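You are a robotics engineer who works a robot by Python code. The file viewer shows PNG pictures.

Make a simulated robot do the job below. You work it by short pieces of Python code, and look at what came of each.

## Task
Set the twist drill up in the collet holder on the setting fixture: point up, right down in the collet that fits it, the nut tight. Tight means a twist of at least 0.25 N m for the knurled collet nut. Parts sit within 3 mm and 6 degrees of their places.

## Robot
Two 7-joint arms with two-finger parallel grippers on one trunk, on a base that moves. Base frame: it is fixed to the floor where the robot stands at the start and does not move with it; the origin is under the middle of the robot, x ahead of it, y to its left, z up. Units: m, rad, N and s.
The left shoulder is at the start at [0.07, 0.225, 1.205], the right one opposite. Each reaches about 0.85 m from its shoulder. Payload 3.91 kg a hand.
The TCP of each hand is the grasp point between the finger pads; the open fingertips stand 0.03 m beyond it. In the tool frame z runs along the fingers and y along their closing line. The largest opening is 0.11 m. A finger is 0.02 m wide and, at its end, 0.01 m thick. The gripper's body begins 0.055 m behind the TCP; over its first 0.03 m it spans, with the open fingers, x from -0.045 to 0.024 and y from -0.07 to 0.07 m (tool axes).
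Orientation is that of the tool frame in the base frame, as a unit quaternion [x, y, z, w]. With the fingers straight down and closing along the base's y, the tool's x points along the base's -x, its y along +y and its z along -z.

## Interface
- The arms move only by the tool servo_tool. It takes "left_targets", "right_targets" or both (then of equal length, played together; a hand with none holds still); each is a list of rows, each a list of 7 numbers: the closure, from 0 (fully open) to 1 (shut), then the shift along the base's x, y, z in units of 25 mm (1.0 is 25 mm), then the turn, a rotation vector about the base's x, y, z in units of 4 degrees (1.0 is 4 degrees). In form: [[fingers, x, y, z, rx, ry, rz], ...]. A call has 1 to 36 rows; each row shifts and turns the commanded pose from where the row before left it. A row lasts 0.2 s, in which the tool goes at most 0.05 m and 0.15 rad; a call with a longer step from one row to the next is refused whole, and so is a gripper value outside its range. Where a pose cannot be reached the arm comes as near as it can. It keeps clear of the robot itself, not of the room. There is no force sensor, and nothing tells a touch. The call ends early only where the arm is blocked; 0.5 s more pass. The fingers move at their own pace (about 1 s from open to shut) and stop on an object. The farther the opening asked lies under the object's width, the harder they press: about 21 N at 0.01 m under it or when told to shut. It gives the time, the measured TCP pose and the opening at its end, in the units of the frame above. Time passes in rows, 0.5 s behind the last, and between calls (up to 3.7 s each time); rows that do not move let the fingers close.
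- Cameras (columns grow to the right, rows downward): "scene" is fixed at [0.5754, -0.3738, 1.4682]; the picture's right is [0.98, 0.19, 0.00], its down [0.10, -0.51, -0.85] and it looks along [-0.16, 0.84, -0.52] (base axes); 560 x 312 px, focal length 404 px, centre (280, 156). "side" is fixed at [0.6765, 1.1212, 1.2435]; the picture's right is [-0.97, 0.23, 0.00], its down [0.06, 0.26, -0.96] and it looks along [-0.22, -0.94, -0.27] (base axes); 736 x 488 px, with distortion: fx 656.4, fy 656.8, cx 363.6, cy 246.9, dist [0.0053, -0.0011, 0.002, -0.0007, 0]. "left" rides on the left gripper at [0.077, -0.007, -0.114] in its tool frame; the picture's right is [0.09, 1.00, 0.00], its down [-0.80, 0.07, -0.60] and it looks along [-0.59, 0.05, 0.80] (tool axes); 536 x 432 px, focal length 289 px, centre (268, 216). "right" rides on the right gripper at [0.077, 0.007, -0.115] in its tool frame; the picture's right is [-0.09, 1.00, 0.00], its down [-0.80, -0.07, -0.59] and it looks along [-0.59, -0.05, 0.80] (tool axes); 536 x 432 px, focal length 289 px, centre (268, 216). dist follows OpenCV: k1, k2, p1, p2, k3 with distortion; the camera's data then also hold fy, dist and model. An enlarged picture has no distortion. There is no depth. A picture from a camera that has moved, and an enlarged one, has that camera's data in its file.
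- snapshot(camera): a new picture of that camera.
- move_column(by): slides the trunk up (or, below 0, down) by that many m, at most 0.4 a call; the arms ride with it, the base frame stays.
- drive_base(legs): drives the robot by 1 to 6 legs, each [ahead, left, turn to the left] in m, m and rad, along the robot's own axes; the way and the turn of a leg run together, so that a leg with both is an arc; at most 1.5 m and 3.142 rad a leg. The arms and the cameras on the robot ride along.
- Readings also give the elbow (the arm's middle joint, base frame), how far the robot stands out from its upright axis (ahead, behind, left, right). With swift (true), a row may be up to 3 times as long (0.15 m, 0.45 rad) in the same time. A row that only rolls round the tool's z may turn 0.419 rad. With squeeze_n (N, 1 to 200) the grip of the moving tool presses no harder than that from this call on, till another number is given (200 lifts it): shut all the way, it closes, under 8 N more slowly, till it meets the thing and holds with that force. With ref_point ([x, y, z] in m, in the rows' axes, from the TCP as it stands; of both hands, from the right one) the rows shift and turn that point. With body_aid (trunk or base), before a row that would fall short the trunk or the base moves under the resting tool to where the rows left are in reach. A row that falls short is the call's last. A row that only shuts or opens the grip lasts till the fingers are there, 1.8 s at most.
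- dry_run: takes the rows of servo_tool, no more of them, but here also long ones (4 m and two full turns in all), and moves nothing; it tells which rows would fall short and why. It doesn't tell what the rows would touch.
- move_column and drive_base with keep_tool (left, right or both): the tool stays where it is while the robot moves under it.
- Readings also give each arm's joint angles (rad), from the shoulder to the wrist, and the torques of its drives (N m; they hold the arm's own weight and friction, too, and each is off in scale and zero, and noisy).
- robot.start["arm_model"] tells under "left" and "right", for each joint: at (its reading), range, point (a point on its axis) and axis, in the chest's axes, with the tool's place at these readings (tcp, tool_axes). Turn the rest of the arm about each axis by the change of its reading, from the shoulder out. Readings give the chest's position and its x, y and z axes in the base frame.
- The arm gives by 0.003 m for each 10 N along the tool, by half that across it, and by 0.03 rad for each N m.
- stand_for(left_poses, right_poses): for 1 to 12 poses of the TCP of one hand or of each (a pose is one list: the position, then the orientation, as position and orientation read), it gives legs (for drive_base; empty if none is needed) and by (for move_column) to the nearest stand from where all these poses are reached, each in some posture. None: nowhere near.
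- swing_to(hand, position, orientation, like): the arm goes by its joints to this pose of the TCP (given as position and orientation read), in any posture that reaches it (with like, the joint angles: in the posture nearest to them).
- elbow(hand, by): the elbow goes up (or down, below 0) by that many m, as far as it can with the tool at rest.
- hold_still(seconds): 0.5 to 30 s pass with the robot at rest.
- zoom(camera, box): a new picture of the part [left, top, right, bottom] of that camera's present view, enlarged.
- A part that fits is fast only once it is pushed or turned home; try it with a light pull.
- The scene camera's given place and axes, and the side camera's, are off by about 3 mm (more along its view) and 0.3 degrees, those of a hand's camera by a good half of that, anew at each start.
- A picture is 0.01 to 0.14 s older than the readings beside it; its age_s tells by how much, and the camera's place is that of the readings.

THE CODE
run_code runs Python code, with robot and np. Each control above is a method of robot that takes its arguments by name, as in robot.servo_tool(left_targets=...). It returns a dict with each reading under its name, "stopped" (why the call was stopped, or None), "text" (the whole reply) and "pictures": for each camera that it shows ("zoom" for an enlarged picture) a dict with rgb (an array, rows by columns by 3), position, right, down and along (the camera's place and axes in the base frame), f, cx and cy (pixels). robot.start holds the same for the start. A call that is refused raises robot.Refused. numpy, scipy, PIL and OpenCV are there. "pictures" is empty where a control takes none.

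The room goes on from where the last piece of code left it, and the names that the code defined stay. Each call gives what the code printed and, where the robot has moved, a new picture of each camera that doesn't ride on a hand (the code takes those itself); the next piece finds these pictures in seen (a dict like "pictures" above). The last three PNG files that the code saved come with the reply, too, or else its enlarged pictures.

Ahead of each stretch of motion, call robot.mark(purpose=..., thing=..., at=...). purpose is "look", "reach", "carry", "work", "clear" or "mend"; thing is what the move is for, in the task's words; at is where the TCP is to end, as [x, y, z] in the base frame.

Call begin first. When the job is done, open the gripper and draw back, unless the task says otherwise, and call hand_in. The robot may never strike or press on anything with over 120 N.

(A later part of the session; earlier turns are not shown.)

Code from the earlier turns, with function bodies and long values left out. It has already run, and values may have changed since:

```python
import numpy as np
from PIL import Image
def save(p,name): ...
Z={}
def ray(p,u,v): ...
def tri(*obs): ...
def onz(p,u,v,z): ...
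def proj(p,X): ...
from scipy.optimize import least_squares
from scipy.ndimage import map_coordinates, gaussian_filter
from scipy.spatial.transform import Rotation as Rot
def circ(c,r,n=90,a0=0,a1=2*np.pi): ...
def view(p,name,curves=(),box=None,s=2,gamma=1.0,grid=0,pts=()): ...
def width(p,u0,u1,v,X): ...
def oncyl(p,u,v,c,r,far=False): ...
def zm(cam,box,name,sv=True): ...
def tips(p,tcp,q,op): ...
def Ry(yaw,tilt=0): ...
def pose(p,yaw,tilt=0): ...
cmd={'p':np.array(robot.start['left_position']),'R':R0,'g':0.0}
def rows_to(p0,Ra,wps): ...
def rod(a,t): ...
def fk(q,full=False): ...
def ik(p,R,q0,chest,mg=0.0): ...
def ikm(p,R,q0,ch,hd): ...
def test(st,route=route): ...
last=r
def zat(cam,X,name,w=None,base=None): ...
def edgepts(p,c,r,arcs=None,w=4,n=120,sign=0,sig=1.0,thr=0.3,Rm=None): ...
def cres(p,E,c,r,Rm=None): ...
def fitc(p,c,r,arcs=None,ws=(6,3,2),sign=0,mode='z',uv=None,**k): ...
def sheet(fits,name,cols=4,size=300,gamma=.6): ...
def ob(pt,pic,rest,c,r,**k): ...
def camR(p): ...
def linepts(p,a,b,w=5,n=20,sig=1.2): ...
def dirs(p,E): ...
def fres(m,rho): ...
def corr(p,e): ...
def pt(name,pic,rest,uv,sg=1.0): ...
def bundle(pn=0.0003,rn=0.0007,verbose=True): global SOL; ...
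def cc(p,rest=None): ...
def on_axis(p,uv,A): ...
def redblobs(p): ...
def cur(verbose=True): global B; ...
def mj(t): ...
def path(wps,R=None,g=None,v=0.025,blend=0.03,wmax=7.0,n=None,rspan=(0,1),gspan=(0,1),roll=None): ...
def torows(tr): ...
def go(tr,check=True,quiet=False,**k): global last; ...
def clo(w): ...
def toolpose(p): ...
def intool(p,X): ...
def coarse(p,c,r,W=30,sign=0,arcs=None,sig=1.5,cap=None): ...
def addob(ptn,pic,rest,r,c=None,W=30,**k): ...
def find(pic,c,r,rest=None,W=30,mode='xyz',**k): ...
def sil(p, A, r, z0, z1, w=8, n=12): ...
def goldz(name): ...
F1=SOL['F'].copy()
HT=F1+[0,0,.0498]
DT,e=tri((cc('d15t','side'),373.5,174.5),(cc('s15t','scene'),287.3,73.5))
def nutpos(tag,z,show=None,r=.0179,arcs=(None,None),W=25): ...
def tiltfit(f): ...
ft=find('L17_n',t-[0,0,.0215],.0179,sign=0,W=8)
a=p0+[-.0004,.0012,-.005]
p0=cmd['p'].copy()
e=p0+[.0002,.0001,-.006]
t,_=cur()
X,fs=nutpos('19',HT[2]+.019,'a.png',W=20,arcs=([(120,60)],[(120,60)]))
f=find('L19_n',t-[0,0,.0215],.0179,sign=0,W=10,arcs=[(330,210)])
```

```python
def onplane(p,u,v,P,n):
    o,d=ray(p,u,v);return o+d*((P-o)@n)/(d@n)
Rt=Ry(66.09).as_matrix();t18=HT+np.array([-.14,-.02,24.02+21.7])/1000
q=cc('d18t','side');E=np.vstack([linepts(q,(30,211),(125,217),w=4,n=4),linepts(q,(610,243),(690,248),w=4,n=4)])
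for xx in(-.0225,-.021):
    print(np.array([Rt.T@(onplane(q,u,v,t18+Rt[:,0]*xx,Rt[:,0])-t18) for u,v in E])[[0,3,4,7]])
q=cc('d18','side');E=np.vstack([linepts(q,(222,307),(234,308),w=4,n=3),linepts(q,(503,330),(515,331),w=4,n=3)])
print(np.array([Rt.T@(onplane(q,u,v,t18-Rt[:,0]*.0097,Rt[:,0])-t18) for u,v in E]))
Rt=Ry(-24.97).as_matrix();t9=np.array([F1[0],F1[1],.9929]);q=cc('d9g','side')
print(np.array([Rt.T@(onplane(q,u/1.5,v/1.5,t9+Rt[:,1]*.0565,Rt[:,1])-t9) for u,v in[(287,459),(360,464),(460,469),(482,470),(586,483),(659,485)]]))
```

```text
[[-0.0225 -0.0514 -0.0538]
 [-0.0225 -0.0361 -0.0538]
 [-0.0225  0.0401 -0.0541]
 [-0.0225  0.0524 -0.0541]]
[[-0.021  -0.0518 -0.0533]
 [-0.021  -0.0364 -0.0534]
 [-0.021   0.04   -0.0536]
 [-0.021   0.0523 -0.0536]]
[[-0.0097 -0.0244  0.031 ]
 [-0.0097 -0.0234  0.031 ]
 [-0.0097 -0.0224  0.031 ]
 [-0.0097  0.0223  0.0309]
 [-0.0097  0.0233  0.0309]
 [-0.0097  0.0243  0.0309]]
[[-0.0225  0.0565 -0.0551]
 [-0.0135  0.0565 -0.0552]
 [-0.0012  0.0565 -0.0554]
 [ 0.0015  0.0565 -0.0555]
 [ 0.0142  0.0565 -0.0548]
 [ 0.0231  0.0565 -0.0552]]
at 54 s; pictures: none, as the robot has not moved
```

```python
p0=cmd['p'].copy();e=p0+[.0001,0,-.0014]
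go(path([e],n=1));t,_=cur()
X,fs=nutpos('20',HT[2]+.0168,'a.png',W=10,arcs=([(120,60)],[(120,60)]))
```

```text
1 rows; t 54.6 stopped None q [0.436, 2.194, -0.862, 1.763, -1.129, 0.48, 2.833] tau [3.12, 10.8, 5.85, -3.01, 0.13, 0.3, 0.22]
cam tcp [0.5245 0.5369 1.0006] yaw,tilt [66.14  0.1   0.22] | read [0.5252, 0.5353, 1.0] open 0.0418 | cmd [0.5263 0.5357 0.9977] [66.  0. -0.]
nut top - holder top [-0.1   0.19 18.15] [0.0, 0.0] [0.07, 0.16] [np.float64(18.05), np.float64(17.98)]
at 55 s; pictures: scene, side, a.png
```

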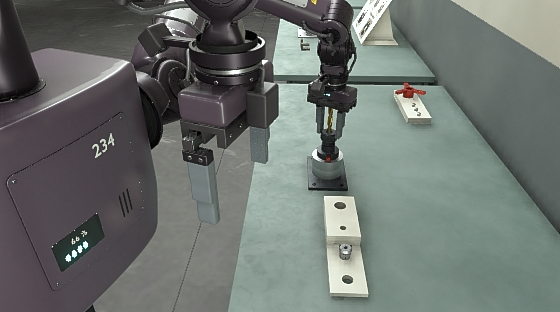

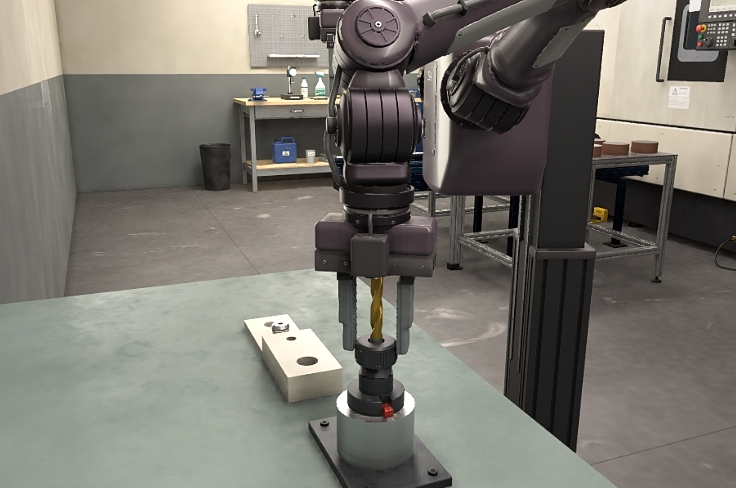

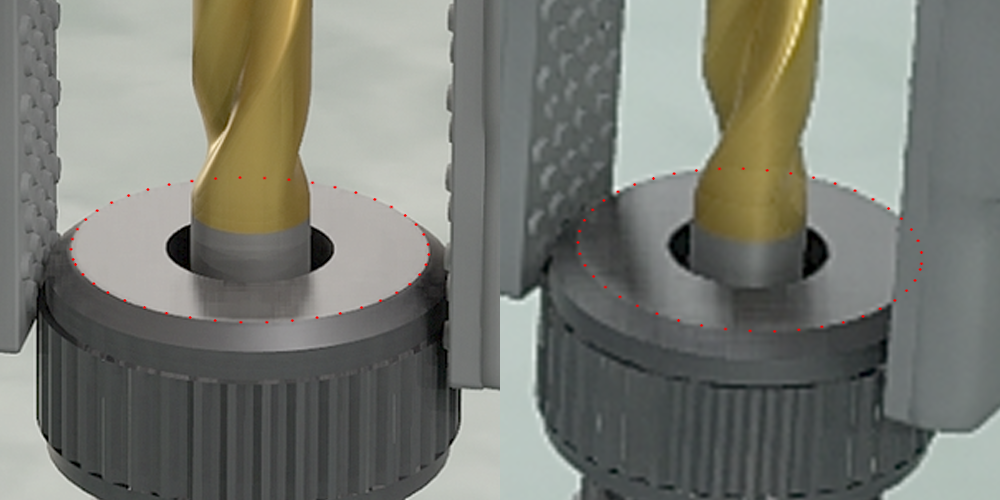

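```python
def rolltr(deg,g=None,wmax=20.,ramp=2):
    n=int(np.ceil(abs(deg)/wmax+ramp));w=np.minimum(1,np.minimum(np.arange(1,n+1),np.arange(n,0,-1))/(ramp+1));w=w/w.sum()*deg
    g=cmd['g'] if g is None else g
    return [(cmd['p'].copy(),Rot.from_euler('z',a,degrees=True)*cmd['R'],g) for a in np.cumsum(w)]
robot.mark(purpose='work',thing='knurled collet nut',at=[float(F1[0]),float(F1[1]),0.999])
go(rolltr(-180,wmax=16));t,_=cur()
X,fs=nutpos('21',HT[2]+.0175,'a.png',W=10,arcs=([(120,60)],[(120,60)]))
```

```text
14 rows; t 57.8 stopped None q [0.124, 2.396, -0.895, 1.82, -0.698, 0.644, -0.119] tau [4.12, 12.93, 3.62, -4.98, 0.18, -0.15, 0.17]
cam tcp [0.5239 0.5347 0.999 ] yaw,tilt [-113.98    0.12   -0.28] | read [0.5249, 0.5339, 0.9995] open 0.0418 | cmd [0.5263 0.5357 0.9977] [-114.    0.   -0.]
nut top - holder top [-0.18  0.22 17.38] [0.0, 0.0] [0.07, 0.09] [np.float64(17.95), np.float64(17.91)]
at 58 s; pictures: scene, side, a.png
```

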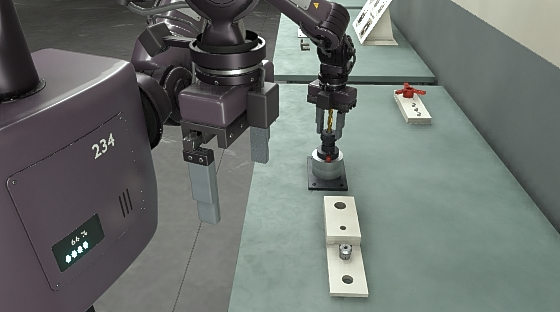

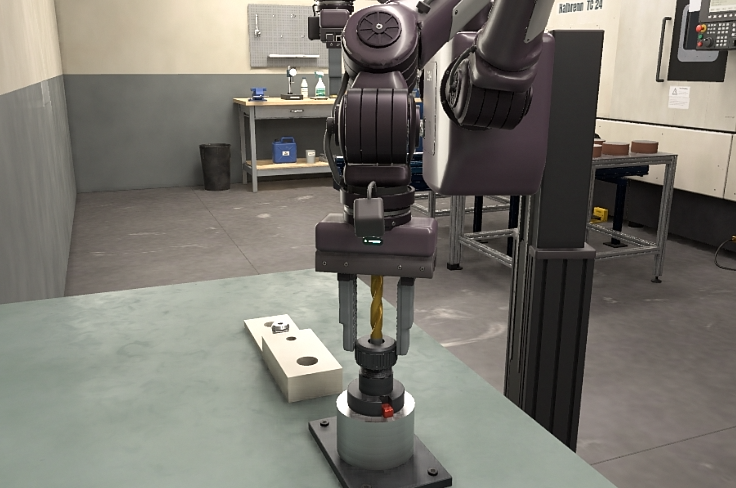

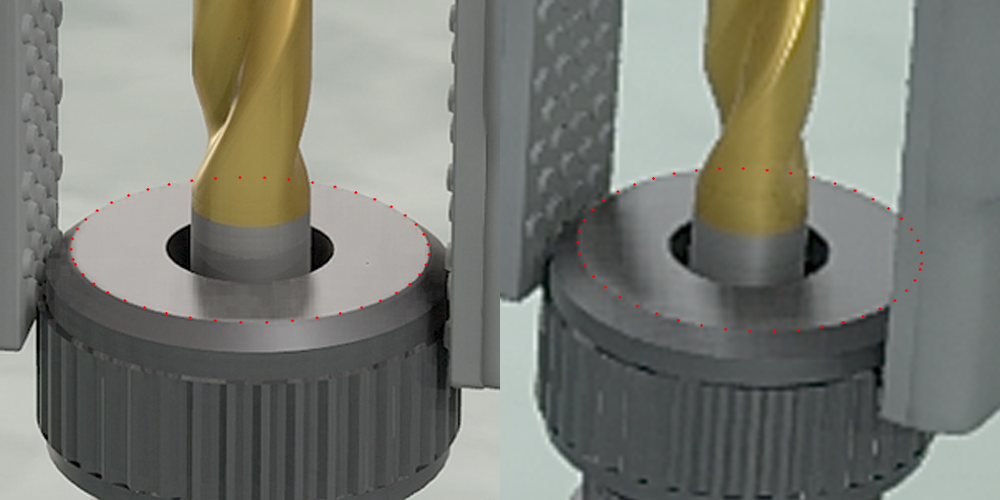

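```python
go(rolltr(-150,wmax=20));t,_=cur()
X,fs=nutpos('22',HT[2]+.0168,None,W=10,arcs=([(120,60)],[(120,60)]))
def stroke_back(deg,dz):
    p=cmd['p']+[0,0,dz];R=cmd['R']
    tr=[(p,R,clo(.054))]
    old=cmd['p'];cmd['p']=p;tr+=rolltr(deg,g=clo(.054),wmax=23,ramp=1);cmd['p']=old
    return tr
go([(cmd['p'].copy(),cmd['R'],clo(.054))],check=False)
go(stroke_back(325,.0009));t,_=cur()
X,fs=nutpos('23',X[2],'a.png',W=6,arcs=([(120,60)],[(120,60)]))
def tipsz(tag):
    zat('side',[F1[0],F1[1],X[2]],'dd');return Z['dd']
save(Z['d23'],'b.png')
zat('left',X,'L23_n',base=B)
f=find('L23_n',X,.0179,sign=0,W=20,arcs=[(330,210)]);print('in tool',intool(B,f['c']),f['rms'])
```

```text
10 rows; t 60.1 stopped None q [0.073, 2.435, -0.906, 1.836, -0.618, 0.651, -2.691] tau [5.42, 13.15, 3.75, -4.11, 0.27, 0.29, 0.19]
cam tcp [0.5236 0.5365 0.9999] yaw,tilt [96.16  0.22  0.14] | read [0.5232, 0.5354, 1.0002] open 0.0418 | cmd [0.5263 0.5357 0.9977] [96.  0. -0.]
nut top - holder top [-0.07  0.33 16.78] [0.0, 0.0] [0.08, 0.09] [np.float64(17.95), np.float64(18.01)]
1 rows; t 60.8 stopped None q [0.07, 2.431, -0.904, 1.833, -0.618, 0.651, -2.691] tau [5.79, 13.93, 3.34, -5.2, 0.07, 0.05, 0.21]
17 rows; t 64.6 stopped None q [0.555, 2.126, -0.878, 1.735, -1.253, 0.419, 2.695] tau [4.38, 12.36, 6.66, -3.43, -0.01, -0.05, 0.24]
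cam tcp [0.5259 0.5365 0.9986] yaw,tilt [61.25  0.27 -0.14] | read [0.525, 0.5349, 0.9989] open 0.0536 | cmd [0.5263 0.5357 0.9986] [61.  0. -0.]
nut top - holder top [-0.09  0.32 16.78] [0.0, 0.0] [0.08, 0.09] [np.float64(17.96), np.float64(18.01)]
in tool [0.0002 0.0003 0.0217] 0.14233815026439642
at 65 s; pictures: scene, side, a.png, b.png
```

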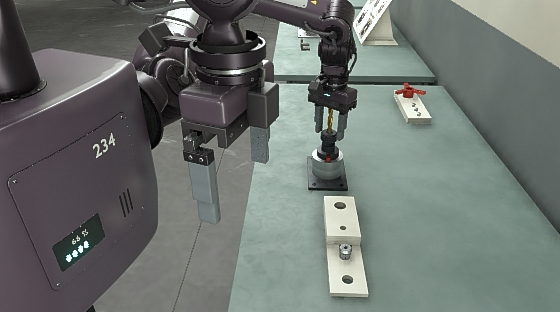

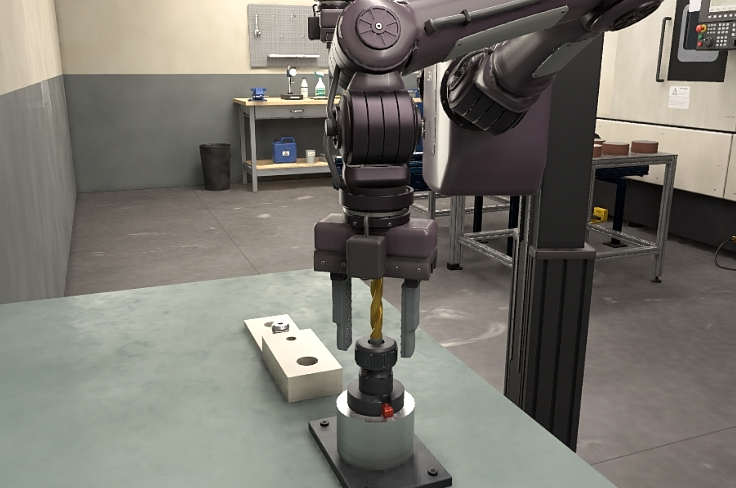

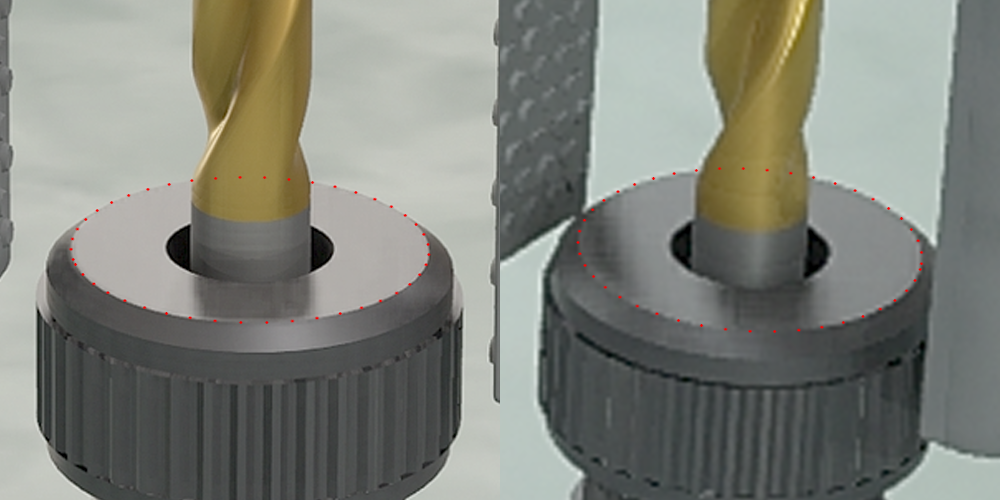

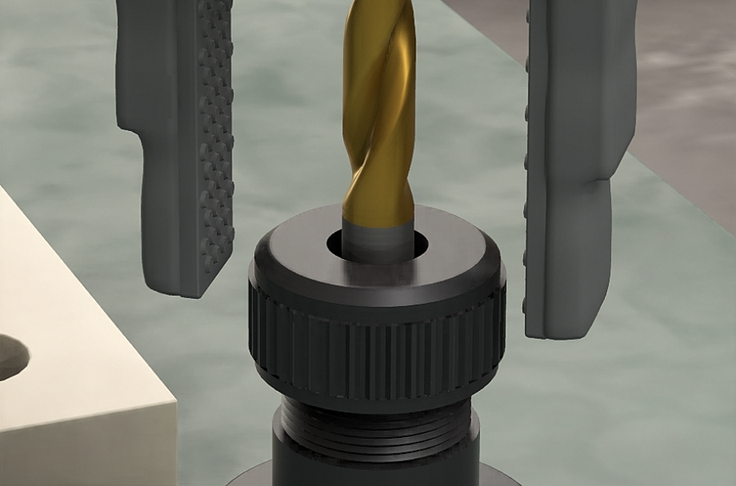

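```python
def state(tag,z,img=None):
    t,_=cur();X,fs=nutpos(tag,z,img,W=10,arcs=([(120,60)],[(120,60)]))
    zat('left',X,'L'+tag+'_n',base=B);f=find('L'+tag+'_n',X,.0179,sign=0,W=22,arcs=[(330,210)]);n=intool(B,f['c'])
    tipz=(X[2]-HT[2])-(.031-n[2]);print('nut in tool',np.round(n*1000,2),round(f['rms'],2),'overlap',round(31-n[2]*1000,2),'palm room',round((tipz+.085-.0911)*1000,2))
    return X,n
p=cmd['p']+[0,0,.0011]
go([(p,cmd['R'],clo(.050)),(p,cmd['R'],1.0)],check=False)
X,n=state('24',X[2])
go(rolltr(-325,wmax=21));X,n=state('25',X[2]-.00135,'a.png')
```

```text
2 rows; t 65.9 stopped None q [0.56, 2.129, -0.88, 1.738, -1.251, 0.419, 2.69] tau [3.71, 12.47, 7.44, -4.13, 0.44, -0.4, 0.19]
cam tcp [0.526  0.5355 1.0012] yaw,tilt [60.84  0.03 -0.03] | read [0.5243, 0.5349, 1.0009] open 0.0417 | cmd [0.5263 0.5357 0.9997] [61.  0. -0.]
nut top - holder top [ 0.02  0.5  16.85] [0.0, 0.0] [0.08, 0.61] [np.float64(17.96), np.float64(17.77)]
nut in tool [-0.26 -0.02 23.02] 0.17 overlap 7.98 palm room 2.77
18 rows; t 69.9 stopped None q [0.075, 2.435, -0.906, 1.836, -0.618, 0.651, -2.691] tau [5.9, 13.8, 4.56, -6.21, 0.62, 0.02, 0.19]
cam tcp [0.5245 0.5349 0.9997] yaw,tilt [95.99  0.15  0.17] | read [0.524, 0.5348, 0.9986] open 0.0417 | cmd [0.5263 0.5357 0.9997] [96.  0. -0.]
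nut top - holder top [ 0.    0.26 15.46] [0.0, 0.0] [0.12, 0.11] [np.float64(17.95), np.float64(18.01)]
nut in tool [-0.16 -0.03 22.92] 0.11 overlap 8.08 palm room 1.28
at 70 s; pictures: scene, side, a.png
```

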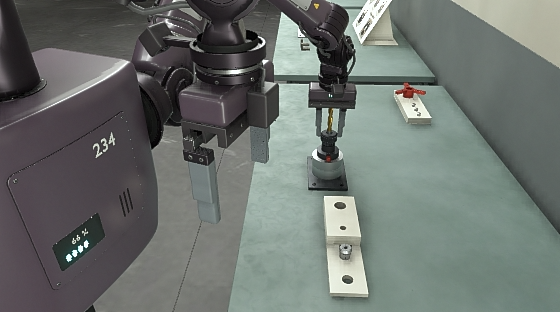

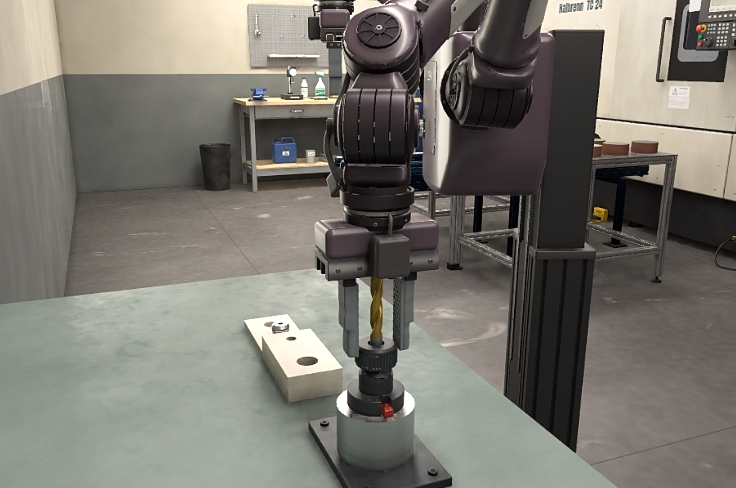

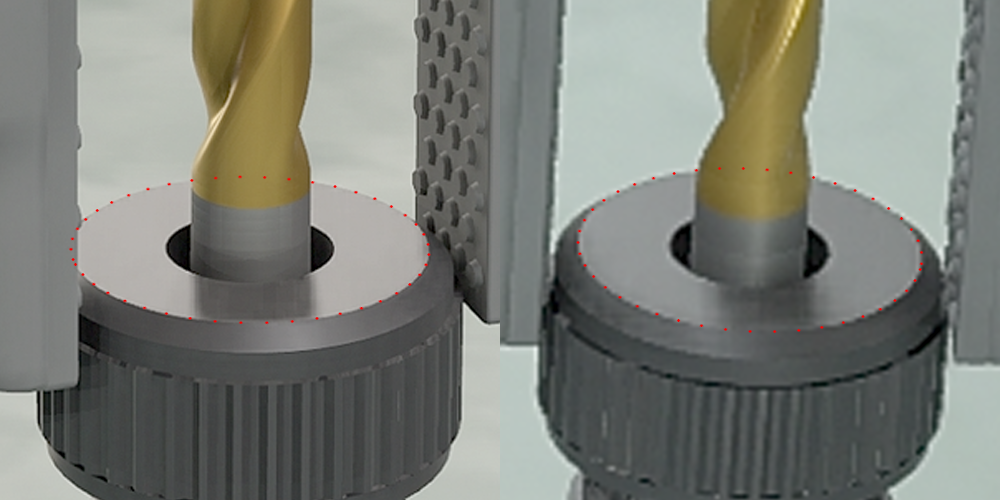

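```python
def regrip(deg=325,dz=0.):
    p=cmd['p']+[0,0,dz];cm=dict(cmd);tr=[(cmd['p'].copy(),cmd['R'],clo(.054))]
    tr+=[(cmd['p'].copy(),R,g) for _,R,g in rolltr(deg,g=clo(.054),wmax=23,ramp=1)]
    if dz:tr+=[(p,tr[-1][1],clo(.050))]
    tr+=[(p,tr[-1][1],1.0)]
    go(tr)
regrip();X,n=state('26',X[2])
go(rolltr(-325,wmax=21));X,n=state('27',X[2]-.00135)
if abs(X[2]-HT[2]-.0141)<.0003 and last['left_joint torques'][6]>0.05:
    regrip();X,n=state('28',X[2])
    go(rolltr(-325,wmax=21));X,n=state('29',X[2]-.00135,'a.png')
```

```text
18 rows; t 75.5 stopped None q [0.572, 2.129, -0.888, 1.747, -1.251, 0.408, 2.697] tau [3.93, 12.27, 6.54, -2.33, -0.17, 0.4, 0.26]
cam tcp [0.5248 0.5366 1.001 ] yaw,tilt [61.06 -0.07  0.22] | read [0.5238, 0.5359, 1.0007] open 0.0417 | cmd [0.5263 0.5357 0.9997] [61.  0. -0.]
nut top - holder top [-2.67 -2.5  14.58] [0.0018, 0.0018] [0.08, 0.7] [np.float64(17.95), np.float64(18.37)]
nut in tool [ 4.45 -2.66 24.76] 0.57 overlap 6.24 palm room 2.23
18 rows; t 79.5 stopped None q [0.075, 2.435, -0.906, 1.833, -0.62, 0.656, -2.695] tau [5.82, 14.53, 5.02, -6.02, 0.59, 0.13, 0.18]
cam tcp [0.5246 0.536  0.9995] yaw,tilt [96.03  0.16  0.13] | read [0.5255, 0.5359, 0.9987] open 0.0417 | cmd [0.5263 0.5357 0.9997] [96.  0. -0.]
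nut top - holder top [ 0.06  0.43 14.11] [0.0, 0.0] [0.13, 0.1] [np.float64(18.03), np.float64(18.05)]
nut in tool [ 0.37 -0.03 24.15] 0.12 overlap 6.85 palm room 1.16
18 rows; t 84.7 stopped None q [0.578, 2.121, -0.883, 1.737, -1.267, 0.408, 2.69] tau [4.18, 12.65, 7.05, -4.07, 0.29, -0.42, 0.23]
cam tcp [0.5251 0.5353 1.0001] yaw,tilt [61.28  0.17  0.15] | read [0.5242, 0.5351, 0.9997] open 0.0409 | cmd [0.5263 0.5357 0.9997] [61.  0. -0.]
nut top - holder top [-2.55 -3.01 12.91] [0.0016, 0.0016] [0.07, 0.73] [np.float64(17.96), np.float64(17.5)]
nut in tool [ 4.17  2.09 25.03] 0.55 overlap 5.97 palm room 0.84
18 rows; t 88.7 stopped None q [0.084, 2.435, -0.904, 1.826, -0.632, 0.667, -2.7] tau [3.31, 10.37, 2.46, -3.79, 0.24, -0.42, 0.14]
cam tcp [0.5244 0.5352 1.0045] yaw,tilt [96.19 -0.04 -0.08] | read [0.5244, 0.535, 1.0053] open 0.0112 | cmd [0.5263 0.5357 0.9997] [96.  0. -0.]
nut top - holder top [-2.15 -3.61 11.72] [0.0012, 0.0012] [0.15, 0.77] [np.float64(17.74), np.float64(17.44)]
nut in tool [ 4.5   0.47 31.02] 0.68 overlap -0.02 palm room 5.64
at 89 s; pictures: scene, side, a.png
```

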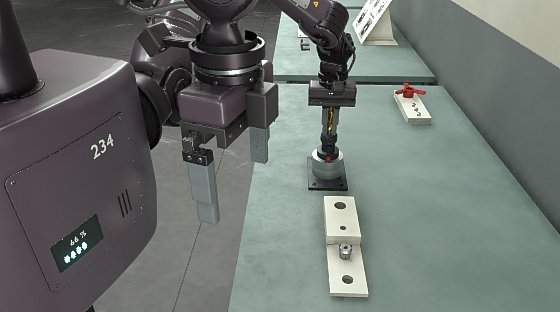

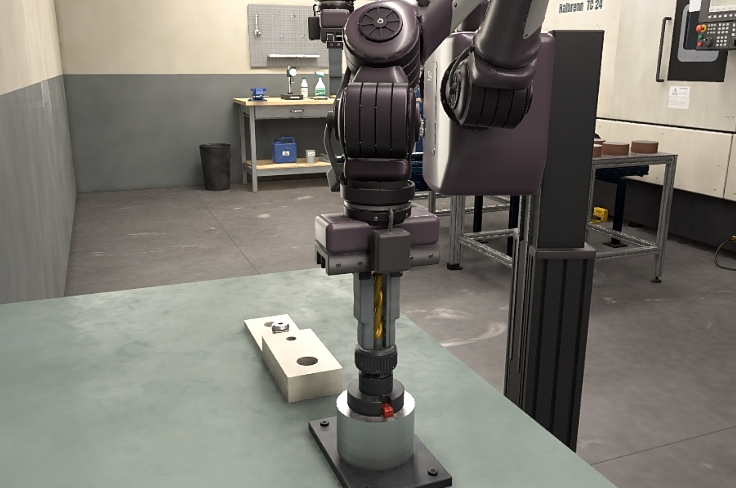

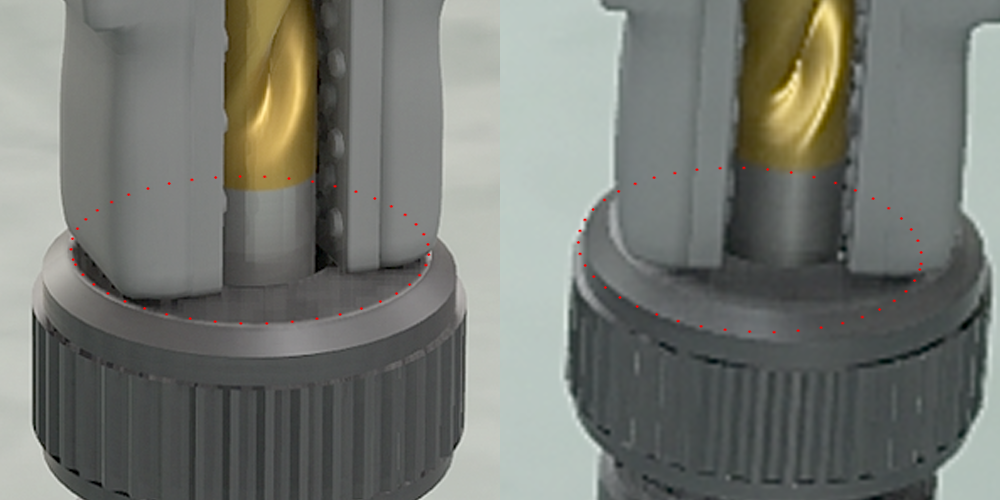

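```python
def gold(name,z0=.976,z1=.992):
    q=cc(name,'side');v=q['position']-F1;v[2]=0;v/=np.linalg.norm(v);zz=np.arange(z0,z1,.00005)
    uv=proj(q,np.array([F1[0],F1[1],0])+v*.006+np.outer(zz,[0,0,1]))
    g=gaussian_filter(q['rgb'][...,0].astype(float)-q['rgb'][...,2],1);s=map_coordinates(g,[uv[:,1]-.5,uv[:,0]-.5],order=1)
    return zz[np.argmax(np.gradient(gaussian_filter(s,3)))]
def nutz(name,z):
    q=cc(name,'side');f=find(name,[F1[0],F1[1],z-.0021],.02045,rest='side',mode='xy',sign=0,W=4,arcs=[(215,325)],ws=(3,2));return (on_axis(q,f['uv'],F1)[2]+.0021-HT[2])*1000,f
for nm,z in[('d14',None),('d15c',None),('d23',.0168),('d25',.0155),('d26',.0155),('d27',.0141),('d28',.0141),('d29',.013)]:
    print(nm,round((gold(nm)-HT[2])*1000,2),None if z is None else round(nutz(nm,HT[2]+z)[0],2))
Image.fromarray(np.vstack([np.hstack([view(Z[a],None,s=1,gamma=.6,box=[130,100,620,486]),view(Z[b],None,s=1,gamma=.6,box=[130,100,620,486])]) for a,b in[('d26','d27'),('d28','d29')]])).save('a.png')
Image.fromarray(np.vstack([np.hstack([view(Z[a],None,s=1,gamma=.6),view(Z[b],None,s=1,gamma=.6)]) for a,b in[('L26_n','L27_n'),('L28_n','L29_n')]])).save('b.png')
```

```text
d14 22.16 None
d15c 22.11 None
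d23 22.11 16.73
d25 22.21 15.42
d26 22.21 15.38
d27 22.11 14.0
d28 22.06 13.98
d29 21.81 12.99
at 89 s; pictures: a.png, b.png
```

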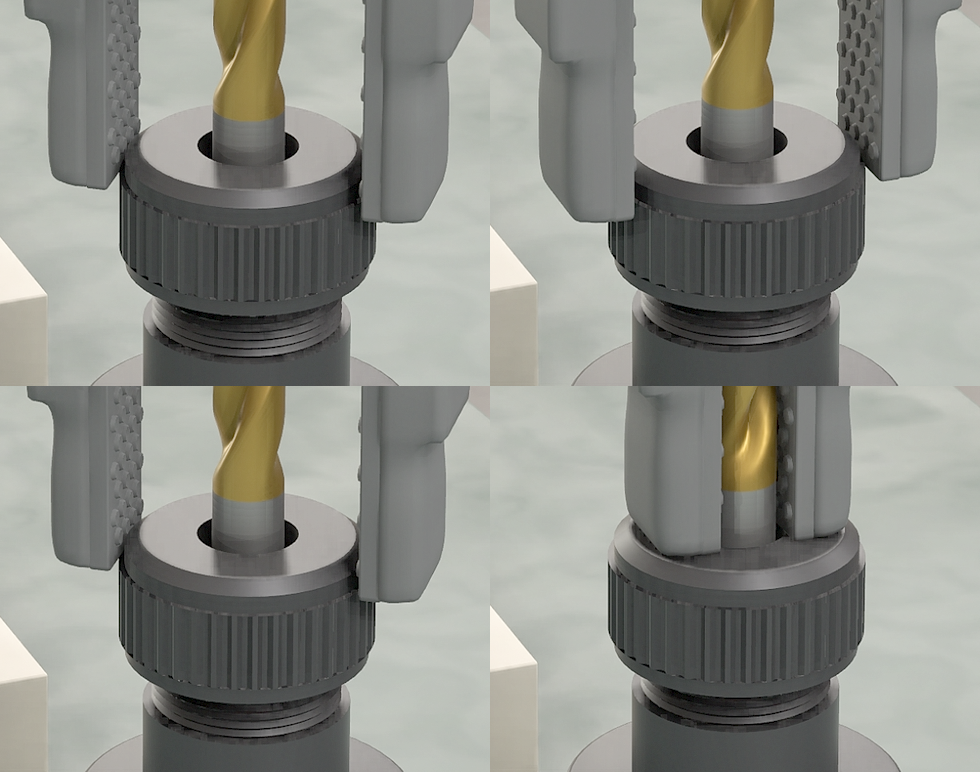

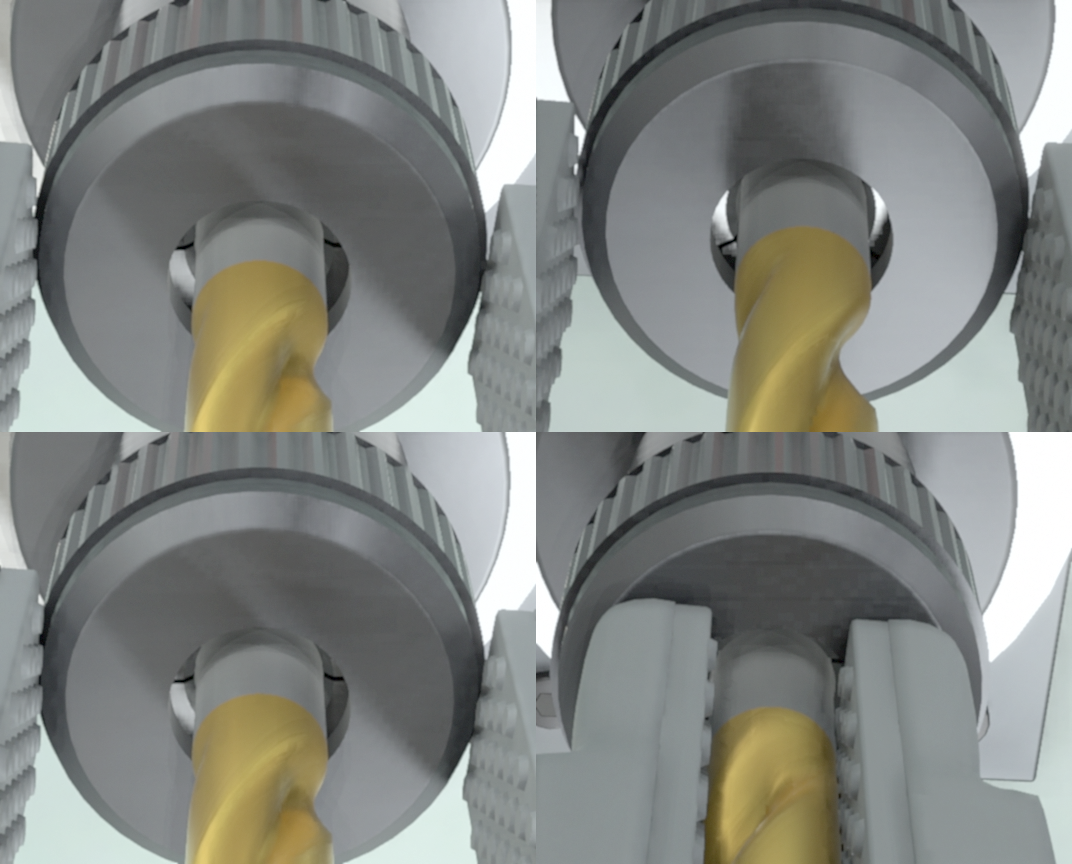

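```python
AXC=np.array([0.5263,0.5357])-np.array([0.0,0.0])   # commanded xy that centres the hand on the nut
ZOFF=-0.0012
GZ=HT[2]+0.002
def tpose(yaw,al,zG):
    R=Ry(yaw,al);G=np.array([AXC[0],AXC[1],GZ+ZOFF]);return G-R.apply([0,0,zG]),R
print('up in tool',Ry(0,30).inv().apply([0,0,1]),Ry(0,-30).inv().apply([0,0,1]))
sgn=1 if Ry(0,30).inv().apply([0,0,1])[0]>0 else -1
def clear(p,R):
    zz=np.linspace(.02,.0911,60);rad=np.minimum(.006,(.0911-zz)/.0036*.006+.0005)
    P=R.inv().apply(np.c_[np.full(60,AXC[0]),np.full(60,AXC[1]),HT[2]+ZOFF+zz]-p)
    t=np.linspace(0,2*np.pi,24);e=R.inv().apply(np.c_[np.cos(t),np.sin(t),0*t]);Q=(P[:,None]+.006*e[None]).reshape(-1,3)
    d=np.maximum(np.maximum(np.array([-.045,-.07,-.2])-Q,Q-np.array([.024,.07,-.055])),0);return np.linalg.norm(d,axis=1).min()
for al,zG in[(0,.041),(8,.041),(16,.039),(22,.036),(27,.028),(30,.019)]:
    print(al,zG,round(clear(*tpose(0,sgn*al,zG))*1000,1))
for y0 in(40,10,-20,-50):
    tr=[(cmd['p']+[0,0,.006],Ry(y),.45) for y in np.linspace(-264,y0,4)]
    tr+=[(*tpose(y0,sgn*al,zG),.45) for al,zG in[(16,.039),(30,.019)]]
    ys=np.arange(y0-15,-291,-15);tr+=[(*tpose(y,sgn*30,.019),.45) for y in ys]
    print(y0,len(tr),robot.dry_run(left_targets=torows(tr))['text'],'| row 7 is yaw',ys[0])
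```

```text
up in tool [ 0.5    0.    -0.866] [-0.5    0.    -0.866]
0 0.041 6.9
8 0.041 6.9
16 0.039 6.7
22 0.036 7.2
27 0.028 10.3
30 0.019 10.2
40 28 every row is in reach | row 7 is yaw 25
10 26 every row is in reach | row 7 is yaw -5
-20 24 every row is in reach | row 7 is yaw -35
-50 22 every row is in reach | row 7 is yaw -65
at 89 s; pictures: scene, side
```

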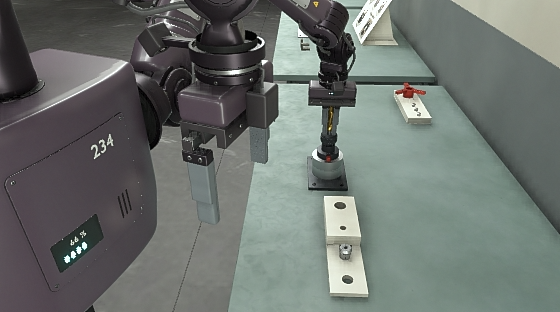

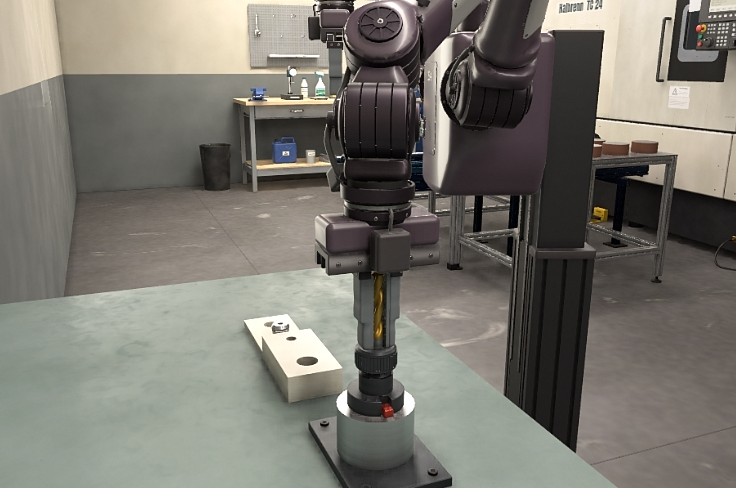

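```python
Y0=20.
pG,RG=tpose(Y0,30,.019)
robot.mark(purpose='mend',thing='knurled collet nut',at=[float(x) for x in pG])
p=cmd['p'].copy();p[2]=1.0035
go([(p,cmd['R'],clo(.03)),(p,cmd['R'],clo(.058))],check=False)
tr=rolltr(284,g=clo(.058),wmax=23,ramp=1)
als=[4,10.5,17,23,27.5,29.5,30];zs=[.0415,.0405,.039,.035,.028,.0215,.019]
tr+=[(*tpose(Y0,a,z),clo(.058)) for a,z in zip(als,zs)]
print([round(clear(a,b)*1000,1) for a,b,_ in tr[-9:]])
go(tr);t,_=cur();save(B,'a.png')
zat('side',HT+[0,0,.012],'d30');zat('scene',HT+[0,0,.012],'s30');zat('side',HT+[0,0,.05],'d30w',w=240)
print('gold',(gold('d30')-HT[2])*1000,'nut',nutz('d30',HT[2]+.013)[0])
save(Z['d30w'],'b.png')
zat('left',HT+[0,0,.013],'L30_n',w=110,base=B);f=find('L30_n',HT+[0,0,.013],.0179,sign=0,W=25);print('G in tool',intool(B,f['c']-[0,0,.011]),f['rms'],f['c']-HT)
view(cc('L30_n'),'c.png',[circ(f['c'],.0179)],s=1.5,gamma=.6)
```

```text
2 rows; t 89.7 stopped None q [0.082, 2.442, -0.902, 1.834, -0.634, 0.665, -2.702] tau [5.83, 13.84, 3.53, -5.11, 0.02, -0.02, 0.27]
[np.float64(7.7), np.float64(7.7), np.float64(7.2), np.float64(6.8), np.float64(7.0), np.float64(7.7), np.float64(11.1), np.float64(10.8), np.float64(10.2)]
21 rows; t 94.5 stopped None q [-0.688, 2.281, -0.405, 1.241, -1.265, 1.121, 1.763] tau [11.37, 10.99, 0.9, -5.11, -0.77, 0.0, 0.29]
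cam tcp [0.5358 0.5389 0.978 ] yaw,tilt [ 23.17  28.28 -11.1 ] | read [0.5343, 0.538, 0.9788] open 0.0577 | cmd [0.5352 0.5389 0.9781] [ 22.8   28.02 -11.17]
gold 25.258641923187497 nut 13.041769449429253
G in tool [0.0009 0.0006 0.0196] 0.11932482588511932 [0.0003 0.002  0.0116]
at 95 s; pictures: scene, side, a.png, b.png, c.png
```

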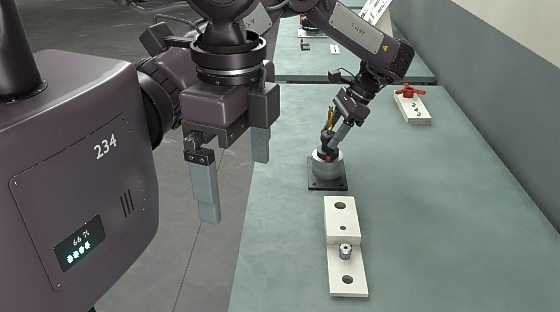

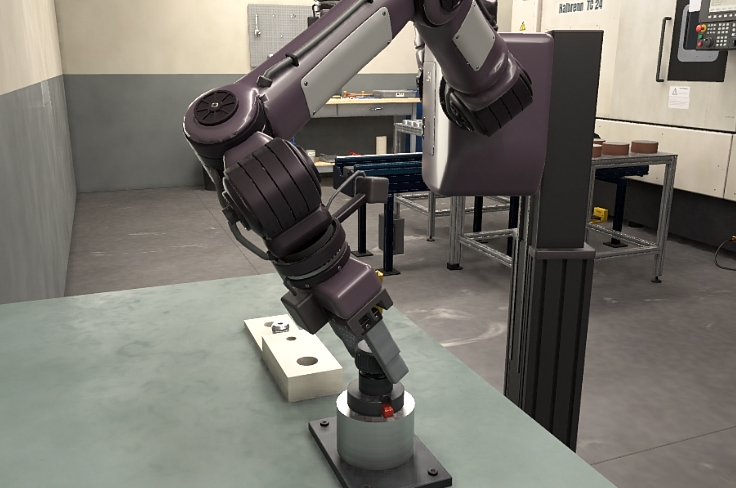

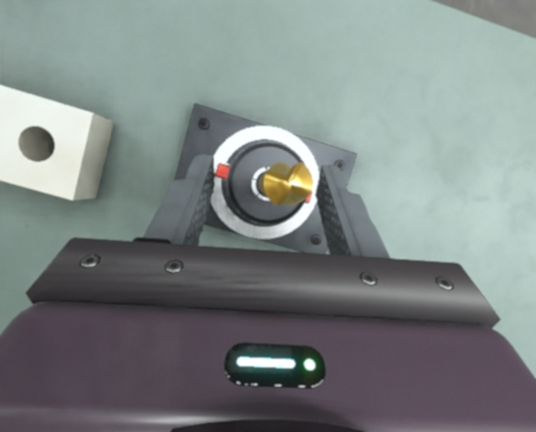

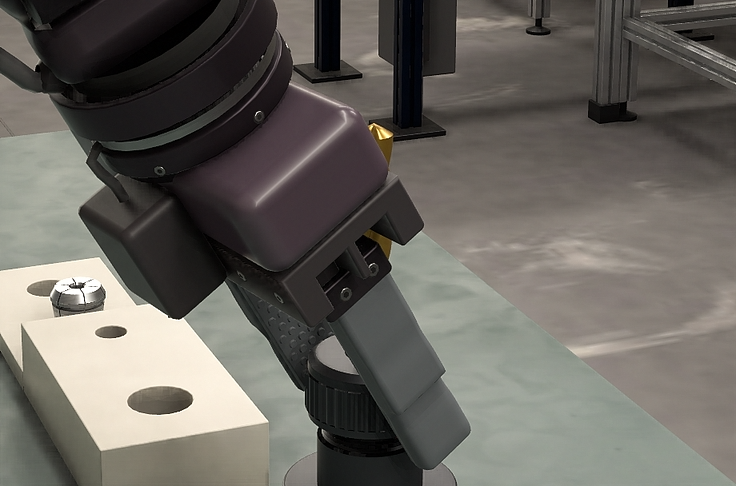

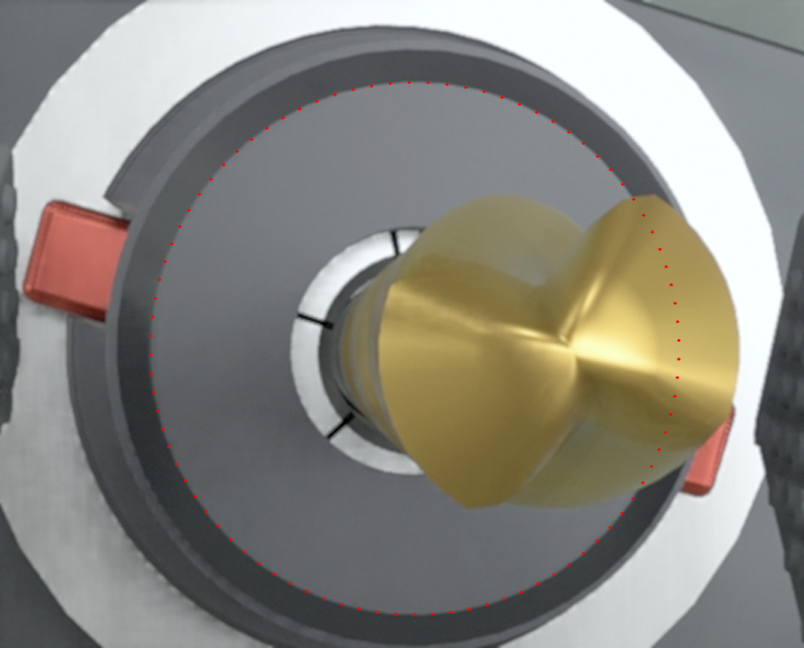

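```python
def tipz(tag):
    zat('side',DT,'dt'+tag);zat('scene',DT,'st'+tag);out=[]
    for nm,rest in[('dt'+tag,'side'),('st'+tag,'scene')]:
        q=cc(nm,rest);u,v=proj(q,DT);u=int(u);v=int(v);h=45 if rest=='side' else 22
        out.append(view(q,None,[DT[None]],box=[u-h,v-h,u+h,v+h],s=450/(2*h)))
    Image.fromarray(np.hstack([o[:448] for o in out])).save('t'+tag+'.png')
tipz('30')
```

```text
at 95 s; pictures: t30.png
```

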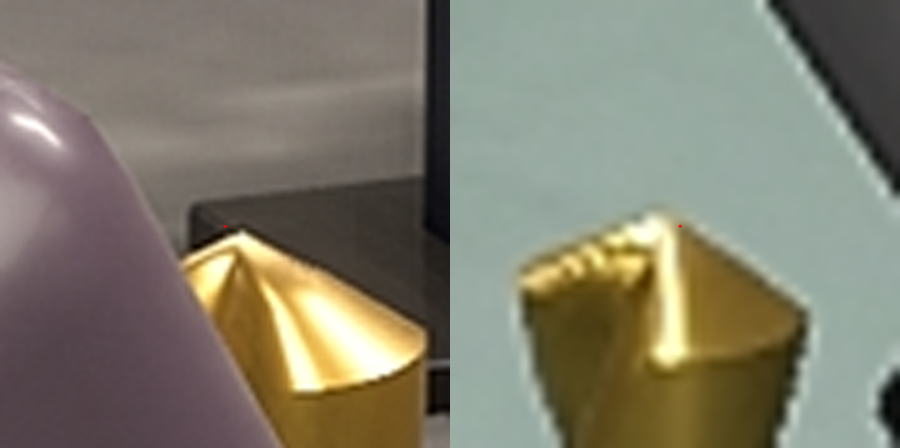

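```python
d=cmd['R'].apply([0,0.0006,0]);AXC=AXC+d[:2]*np.array([1,1])
yaw=Y0
robot.mark(purpose='work',thing='knurled collet nut',at=[float(x) for x in tpose(-240,30,.019)[0]])
go([(*tpose(yaw,30,.019),clo(.050)),(*tpose(yaw,30,.019),1.0)],check=False);print(last['left_opening'])
def swing(deg,wmax=7.5,ramp=2,dz=True):
    global yaw,GZ
    n=int(np.ceil(abs(deg)/wmax+ramp));w=np.minimum(1,np.minimum(np.arange(1,n+1),np.arange(n,0,-1))/(ramp+1));w=w/w.sum()*deg
    tr=[];g0=GZ
    for a in np.cumsum(w):
        GZ=g0+(a/360*.0015 if dz else 0);tr.append((*tpose(yaw+a,30,.019),1.0))
    yaw+=deg;go(tr)
def st2(tag,z):
    t,R=cur(False);Rc=(R*cmd['R'].inv()).as_rotvec(degrees=True)
    zat('side',HT+[0,0,.012],'d'+tag);zat('scene',HT+[0,0,.012],'s'+tag);zat('left',HT+[0,0,.013],'L'+tag+'_n',w=110,base=B)
    f=find('L'+tag+'_n',HT+[0,0,z],.0179,sign=0,W=25)
    print('yaw',yaw,'open',last['left_opening'],'pos err',np.round((t-cmd['p'])*1000,1),'rot err',np.round(Rc,2),'G in tool',np.round(1000*intool(B,f['c']-[0,0,.011]),2),'nut z',round(nutz('d'+tag,HT[2]+z)[0],2))
st2('31',.013)
swing(-170);st2('32',.0123)
save(Z['d32'],'a.png');view(Z['L32_n'],'b.png',s=1.5,gamma=.6)
```

```text
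2 rows; t 96.0 stopped None q [-0.677, 2.276, -0.408, 1.243, -1.264, 1.112, 1.763] tau [11.1, 11.1, 0.27, -5.74, -0.68, -0.41, 0.23]
0.0419
yaw 20.0 open 0.0419 pos err [-1.9 -1.6  1.2] rot err [ 0.19 -0.09  0.27] G in tool [ 0.46  0.07 19.38] nut z 12.89
25 rows; t 101.3 stopped None q [0.494, 2.491, -1.285, 2.192, -0.314, -0.009, -0.777] tau [1.23, 11.23, 5.09, -4.56, 0.69, -0.53, 0.22]
yaw -150.0 open 0.0419 pos err [-3.  -1.   1.3] rot err [-0.13 -0.1   0.31] G in tool [ 0.33  0.05 19.46] nut z 12.15
at 101 s; pictures: scene, side, a.png, b.png
```

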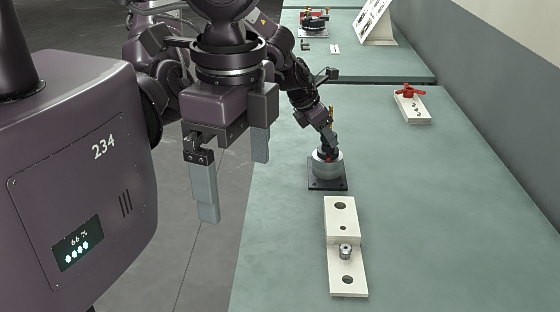

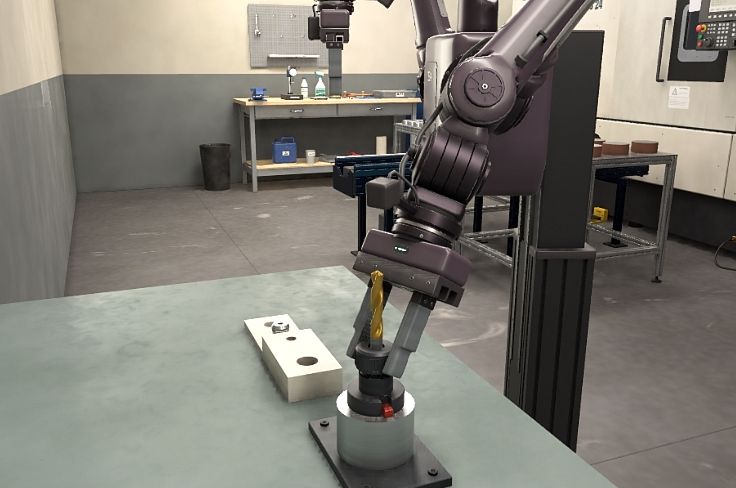

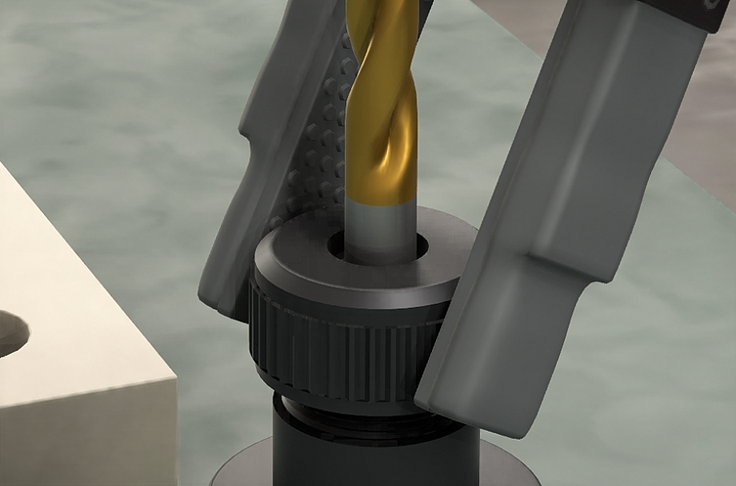

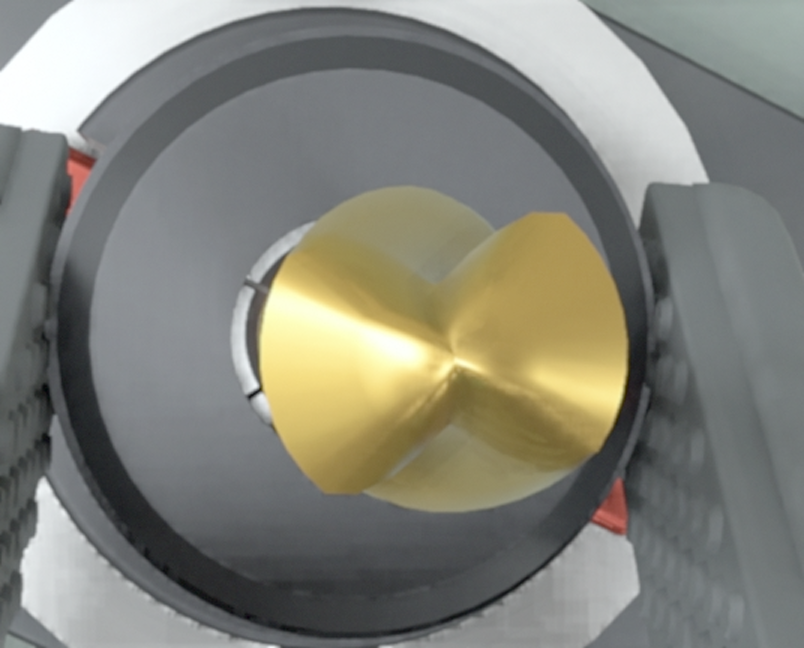

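```python
swing(-55,dz=False);st2('33',.012)
print('gold',(gold('d33')-HT[2])*1000)
save(Z['d33'],'a.png')
```

```text
10 rows; t 103.5 stopped None q [0.407, 2.409, -1.419, 1.883, 0.017, 0.637, -1.646] tau [1.17, 12.62, 5.5, -4.87, 1.47, 0.04, 0.04]
yaw -205.0 open 0.0419 pos err [-4.3 -2.   1.4] rot err [-0.38  0.41  0.46] G in tool [ 3.45  0.33 21.15] nut z 12.01
gold 21.708641923187887
at 104 s; pictures: scene, side, a.png
```

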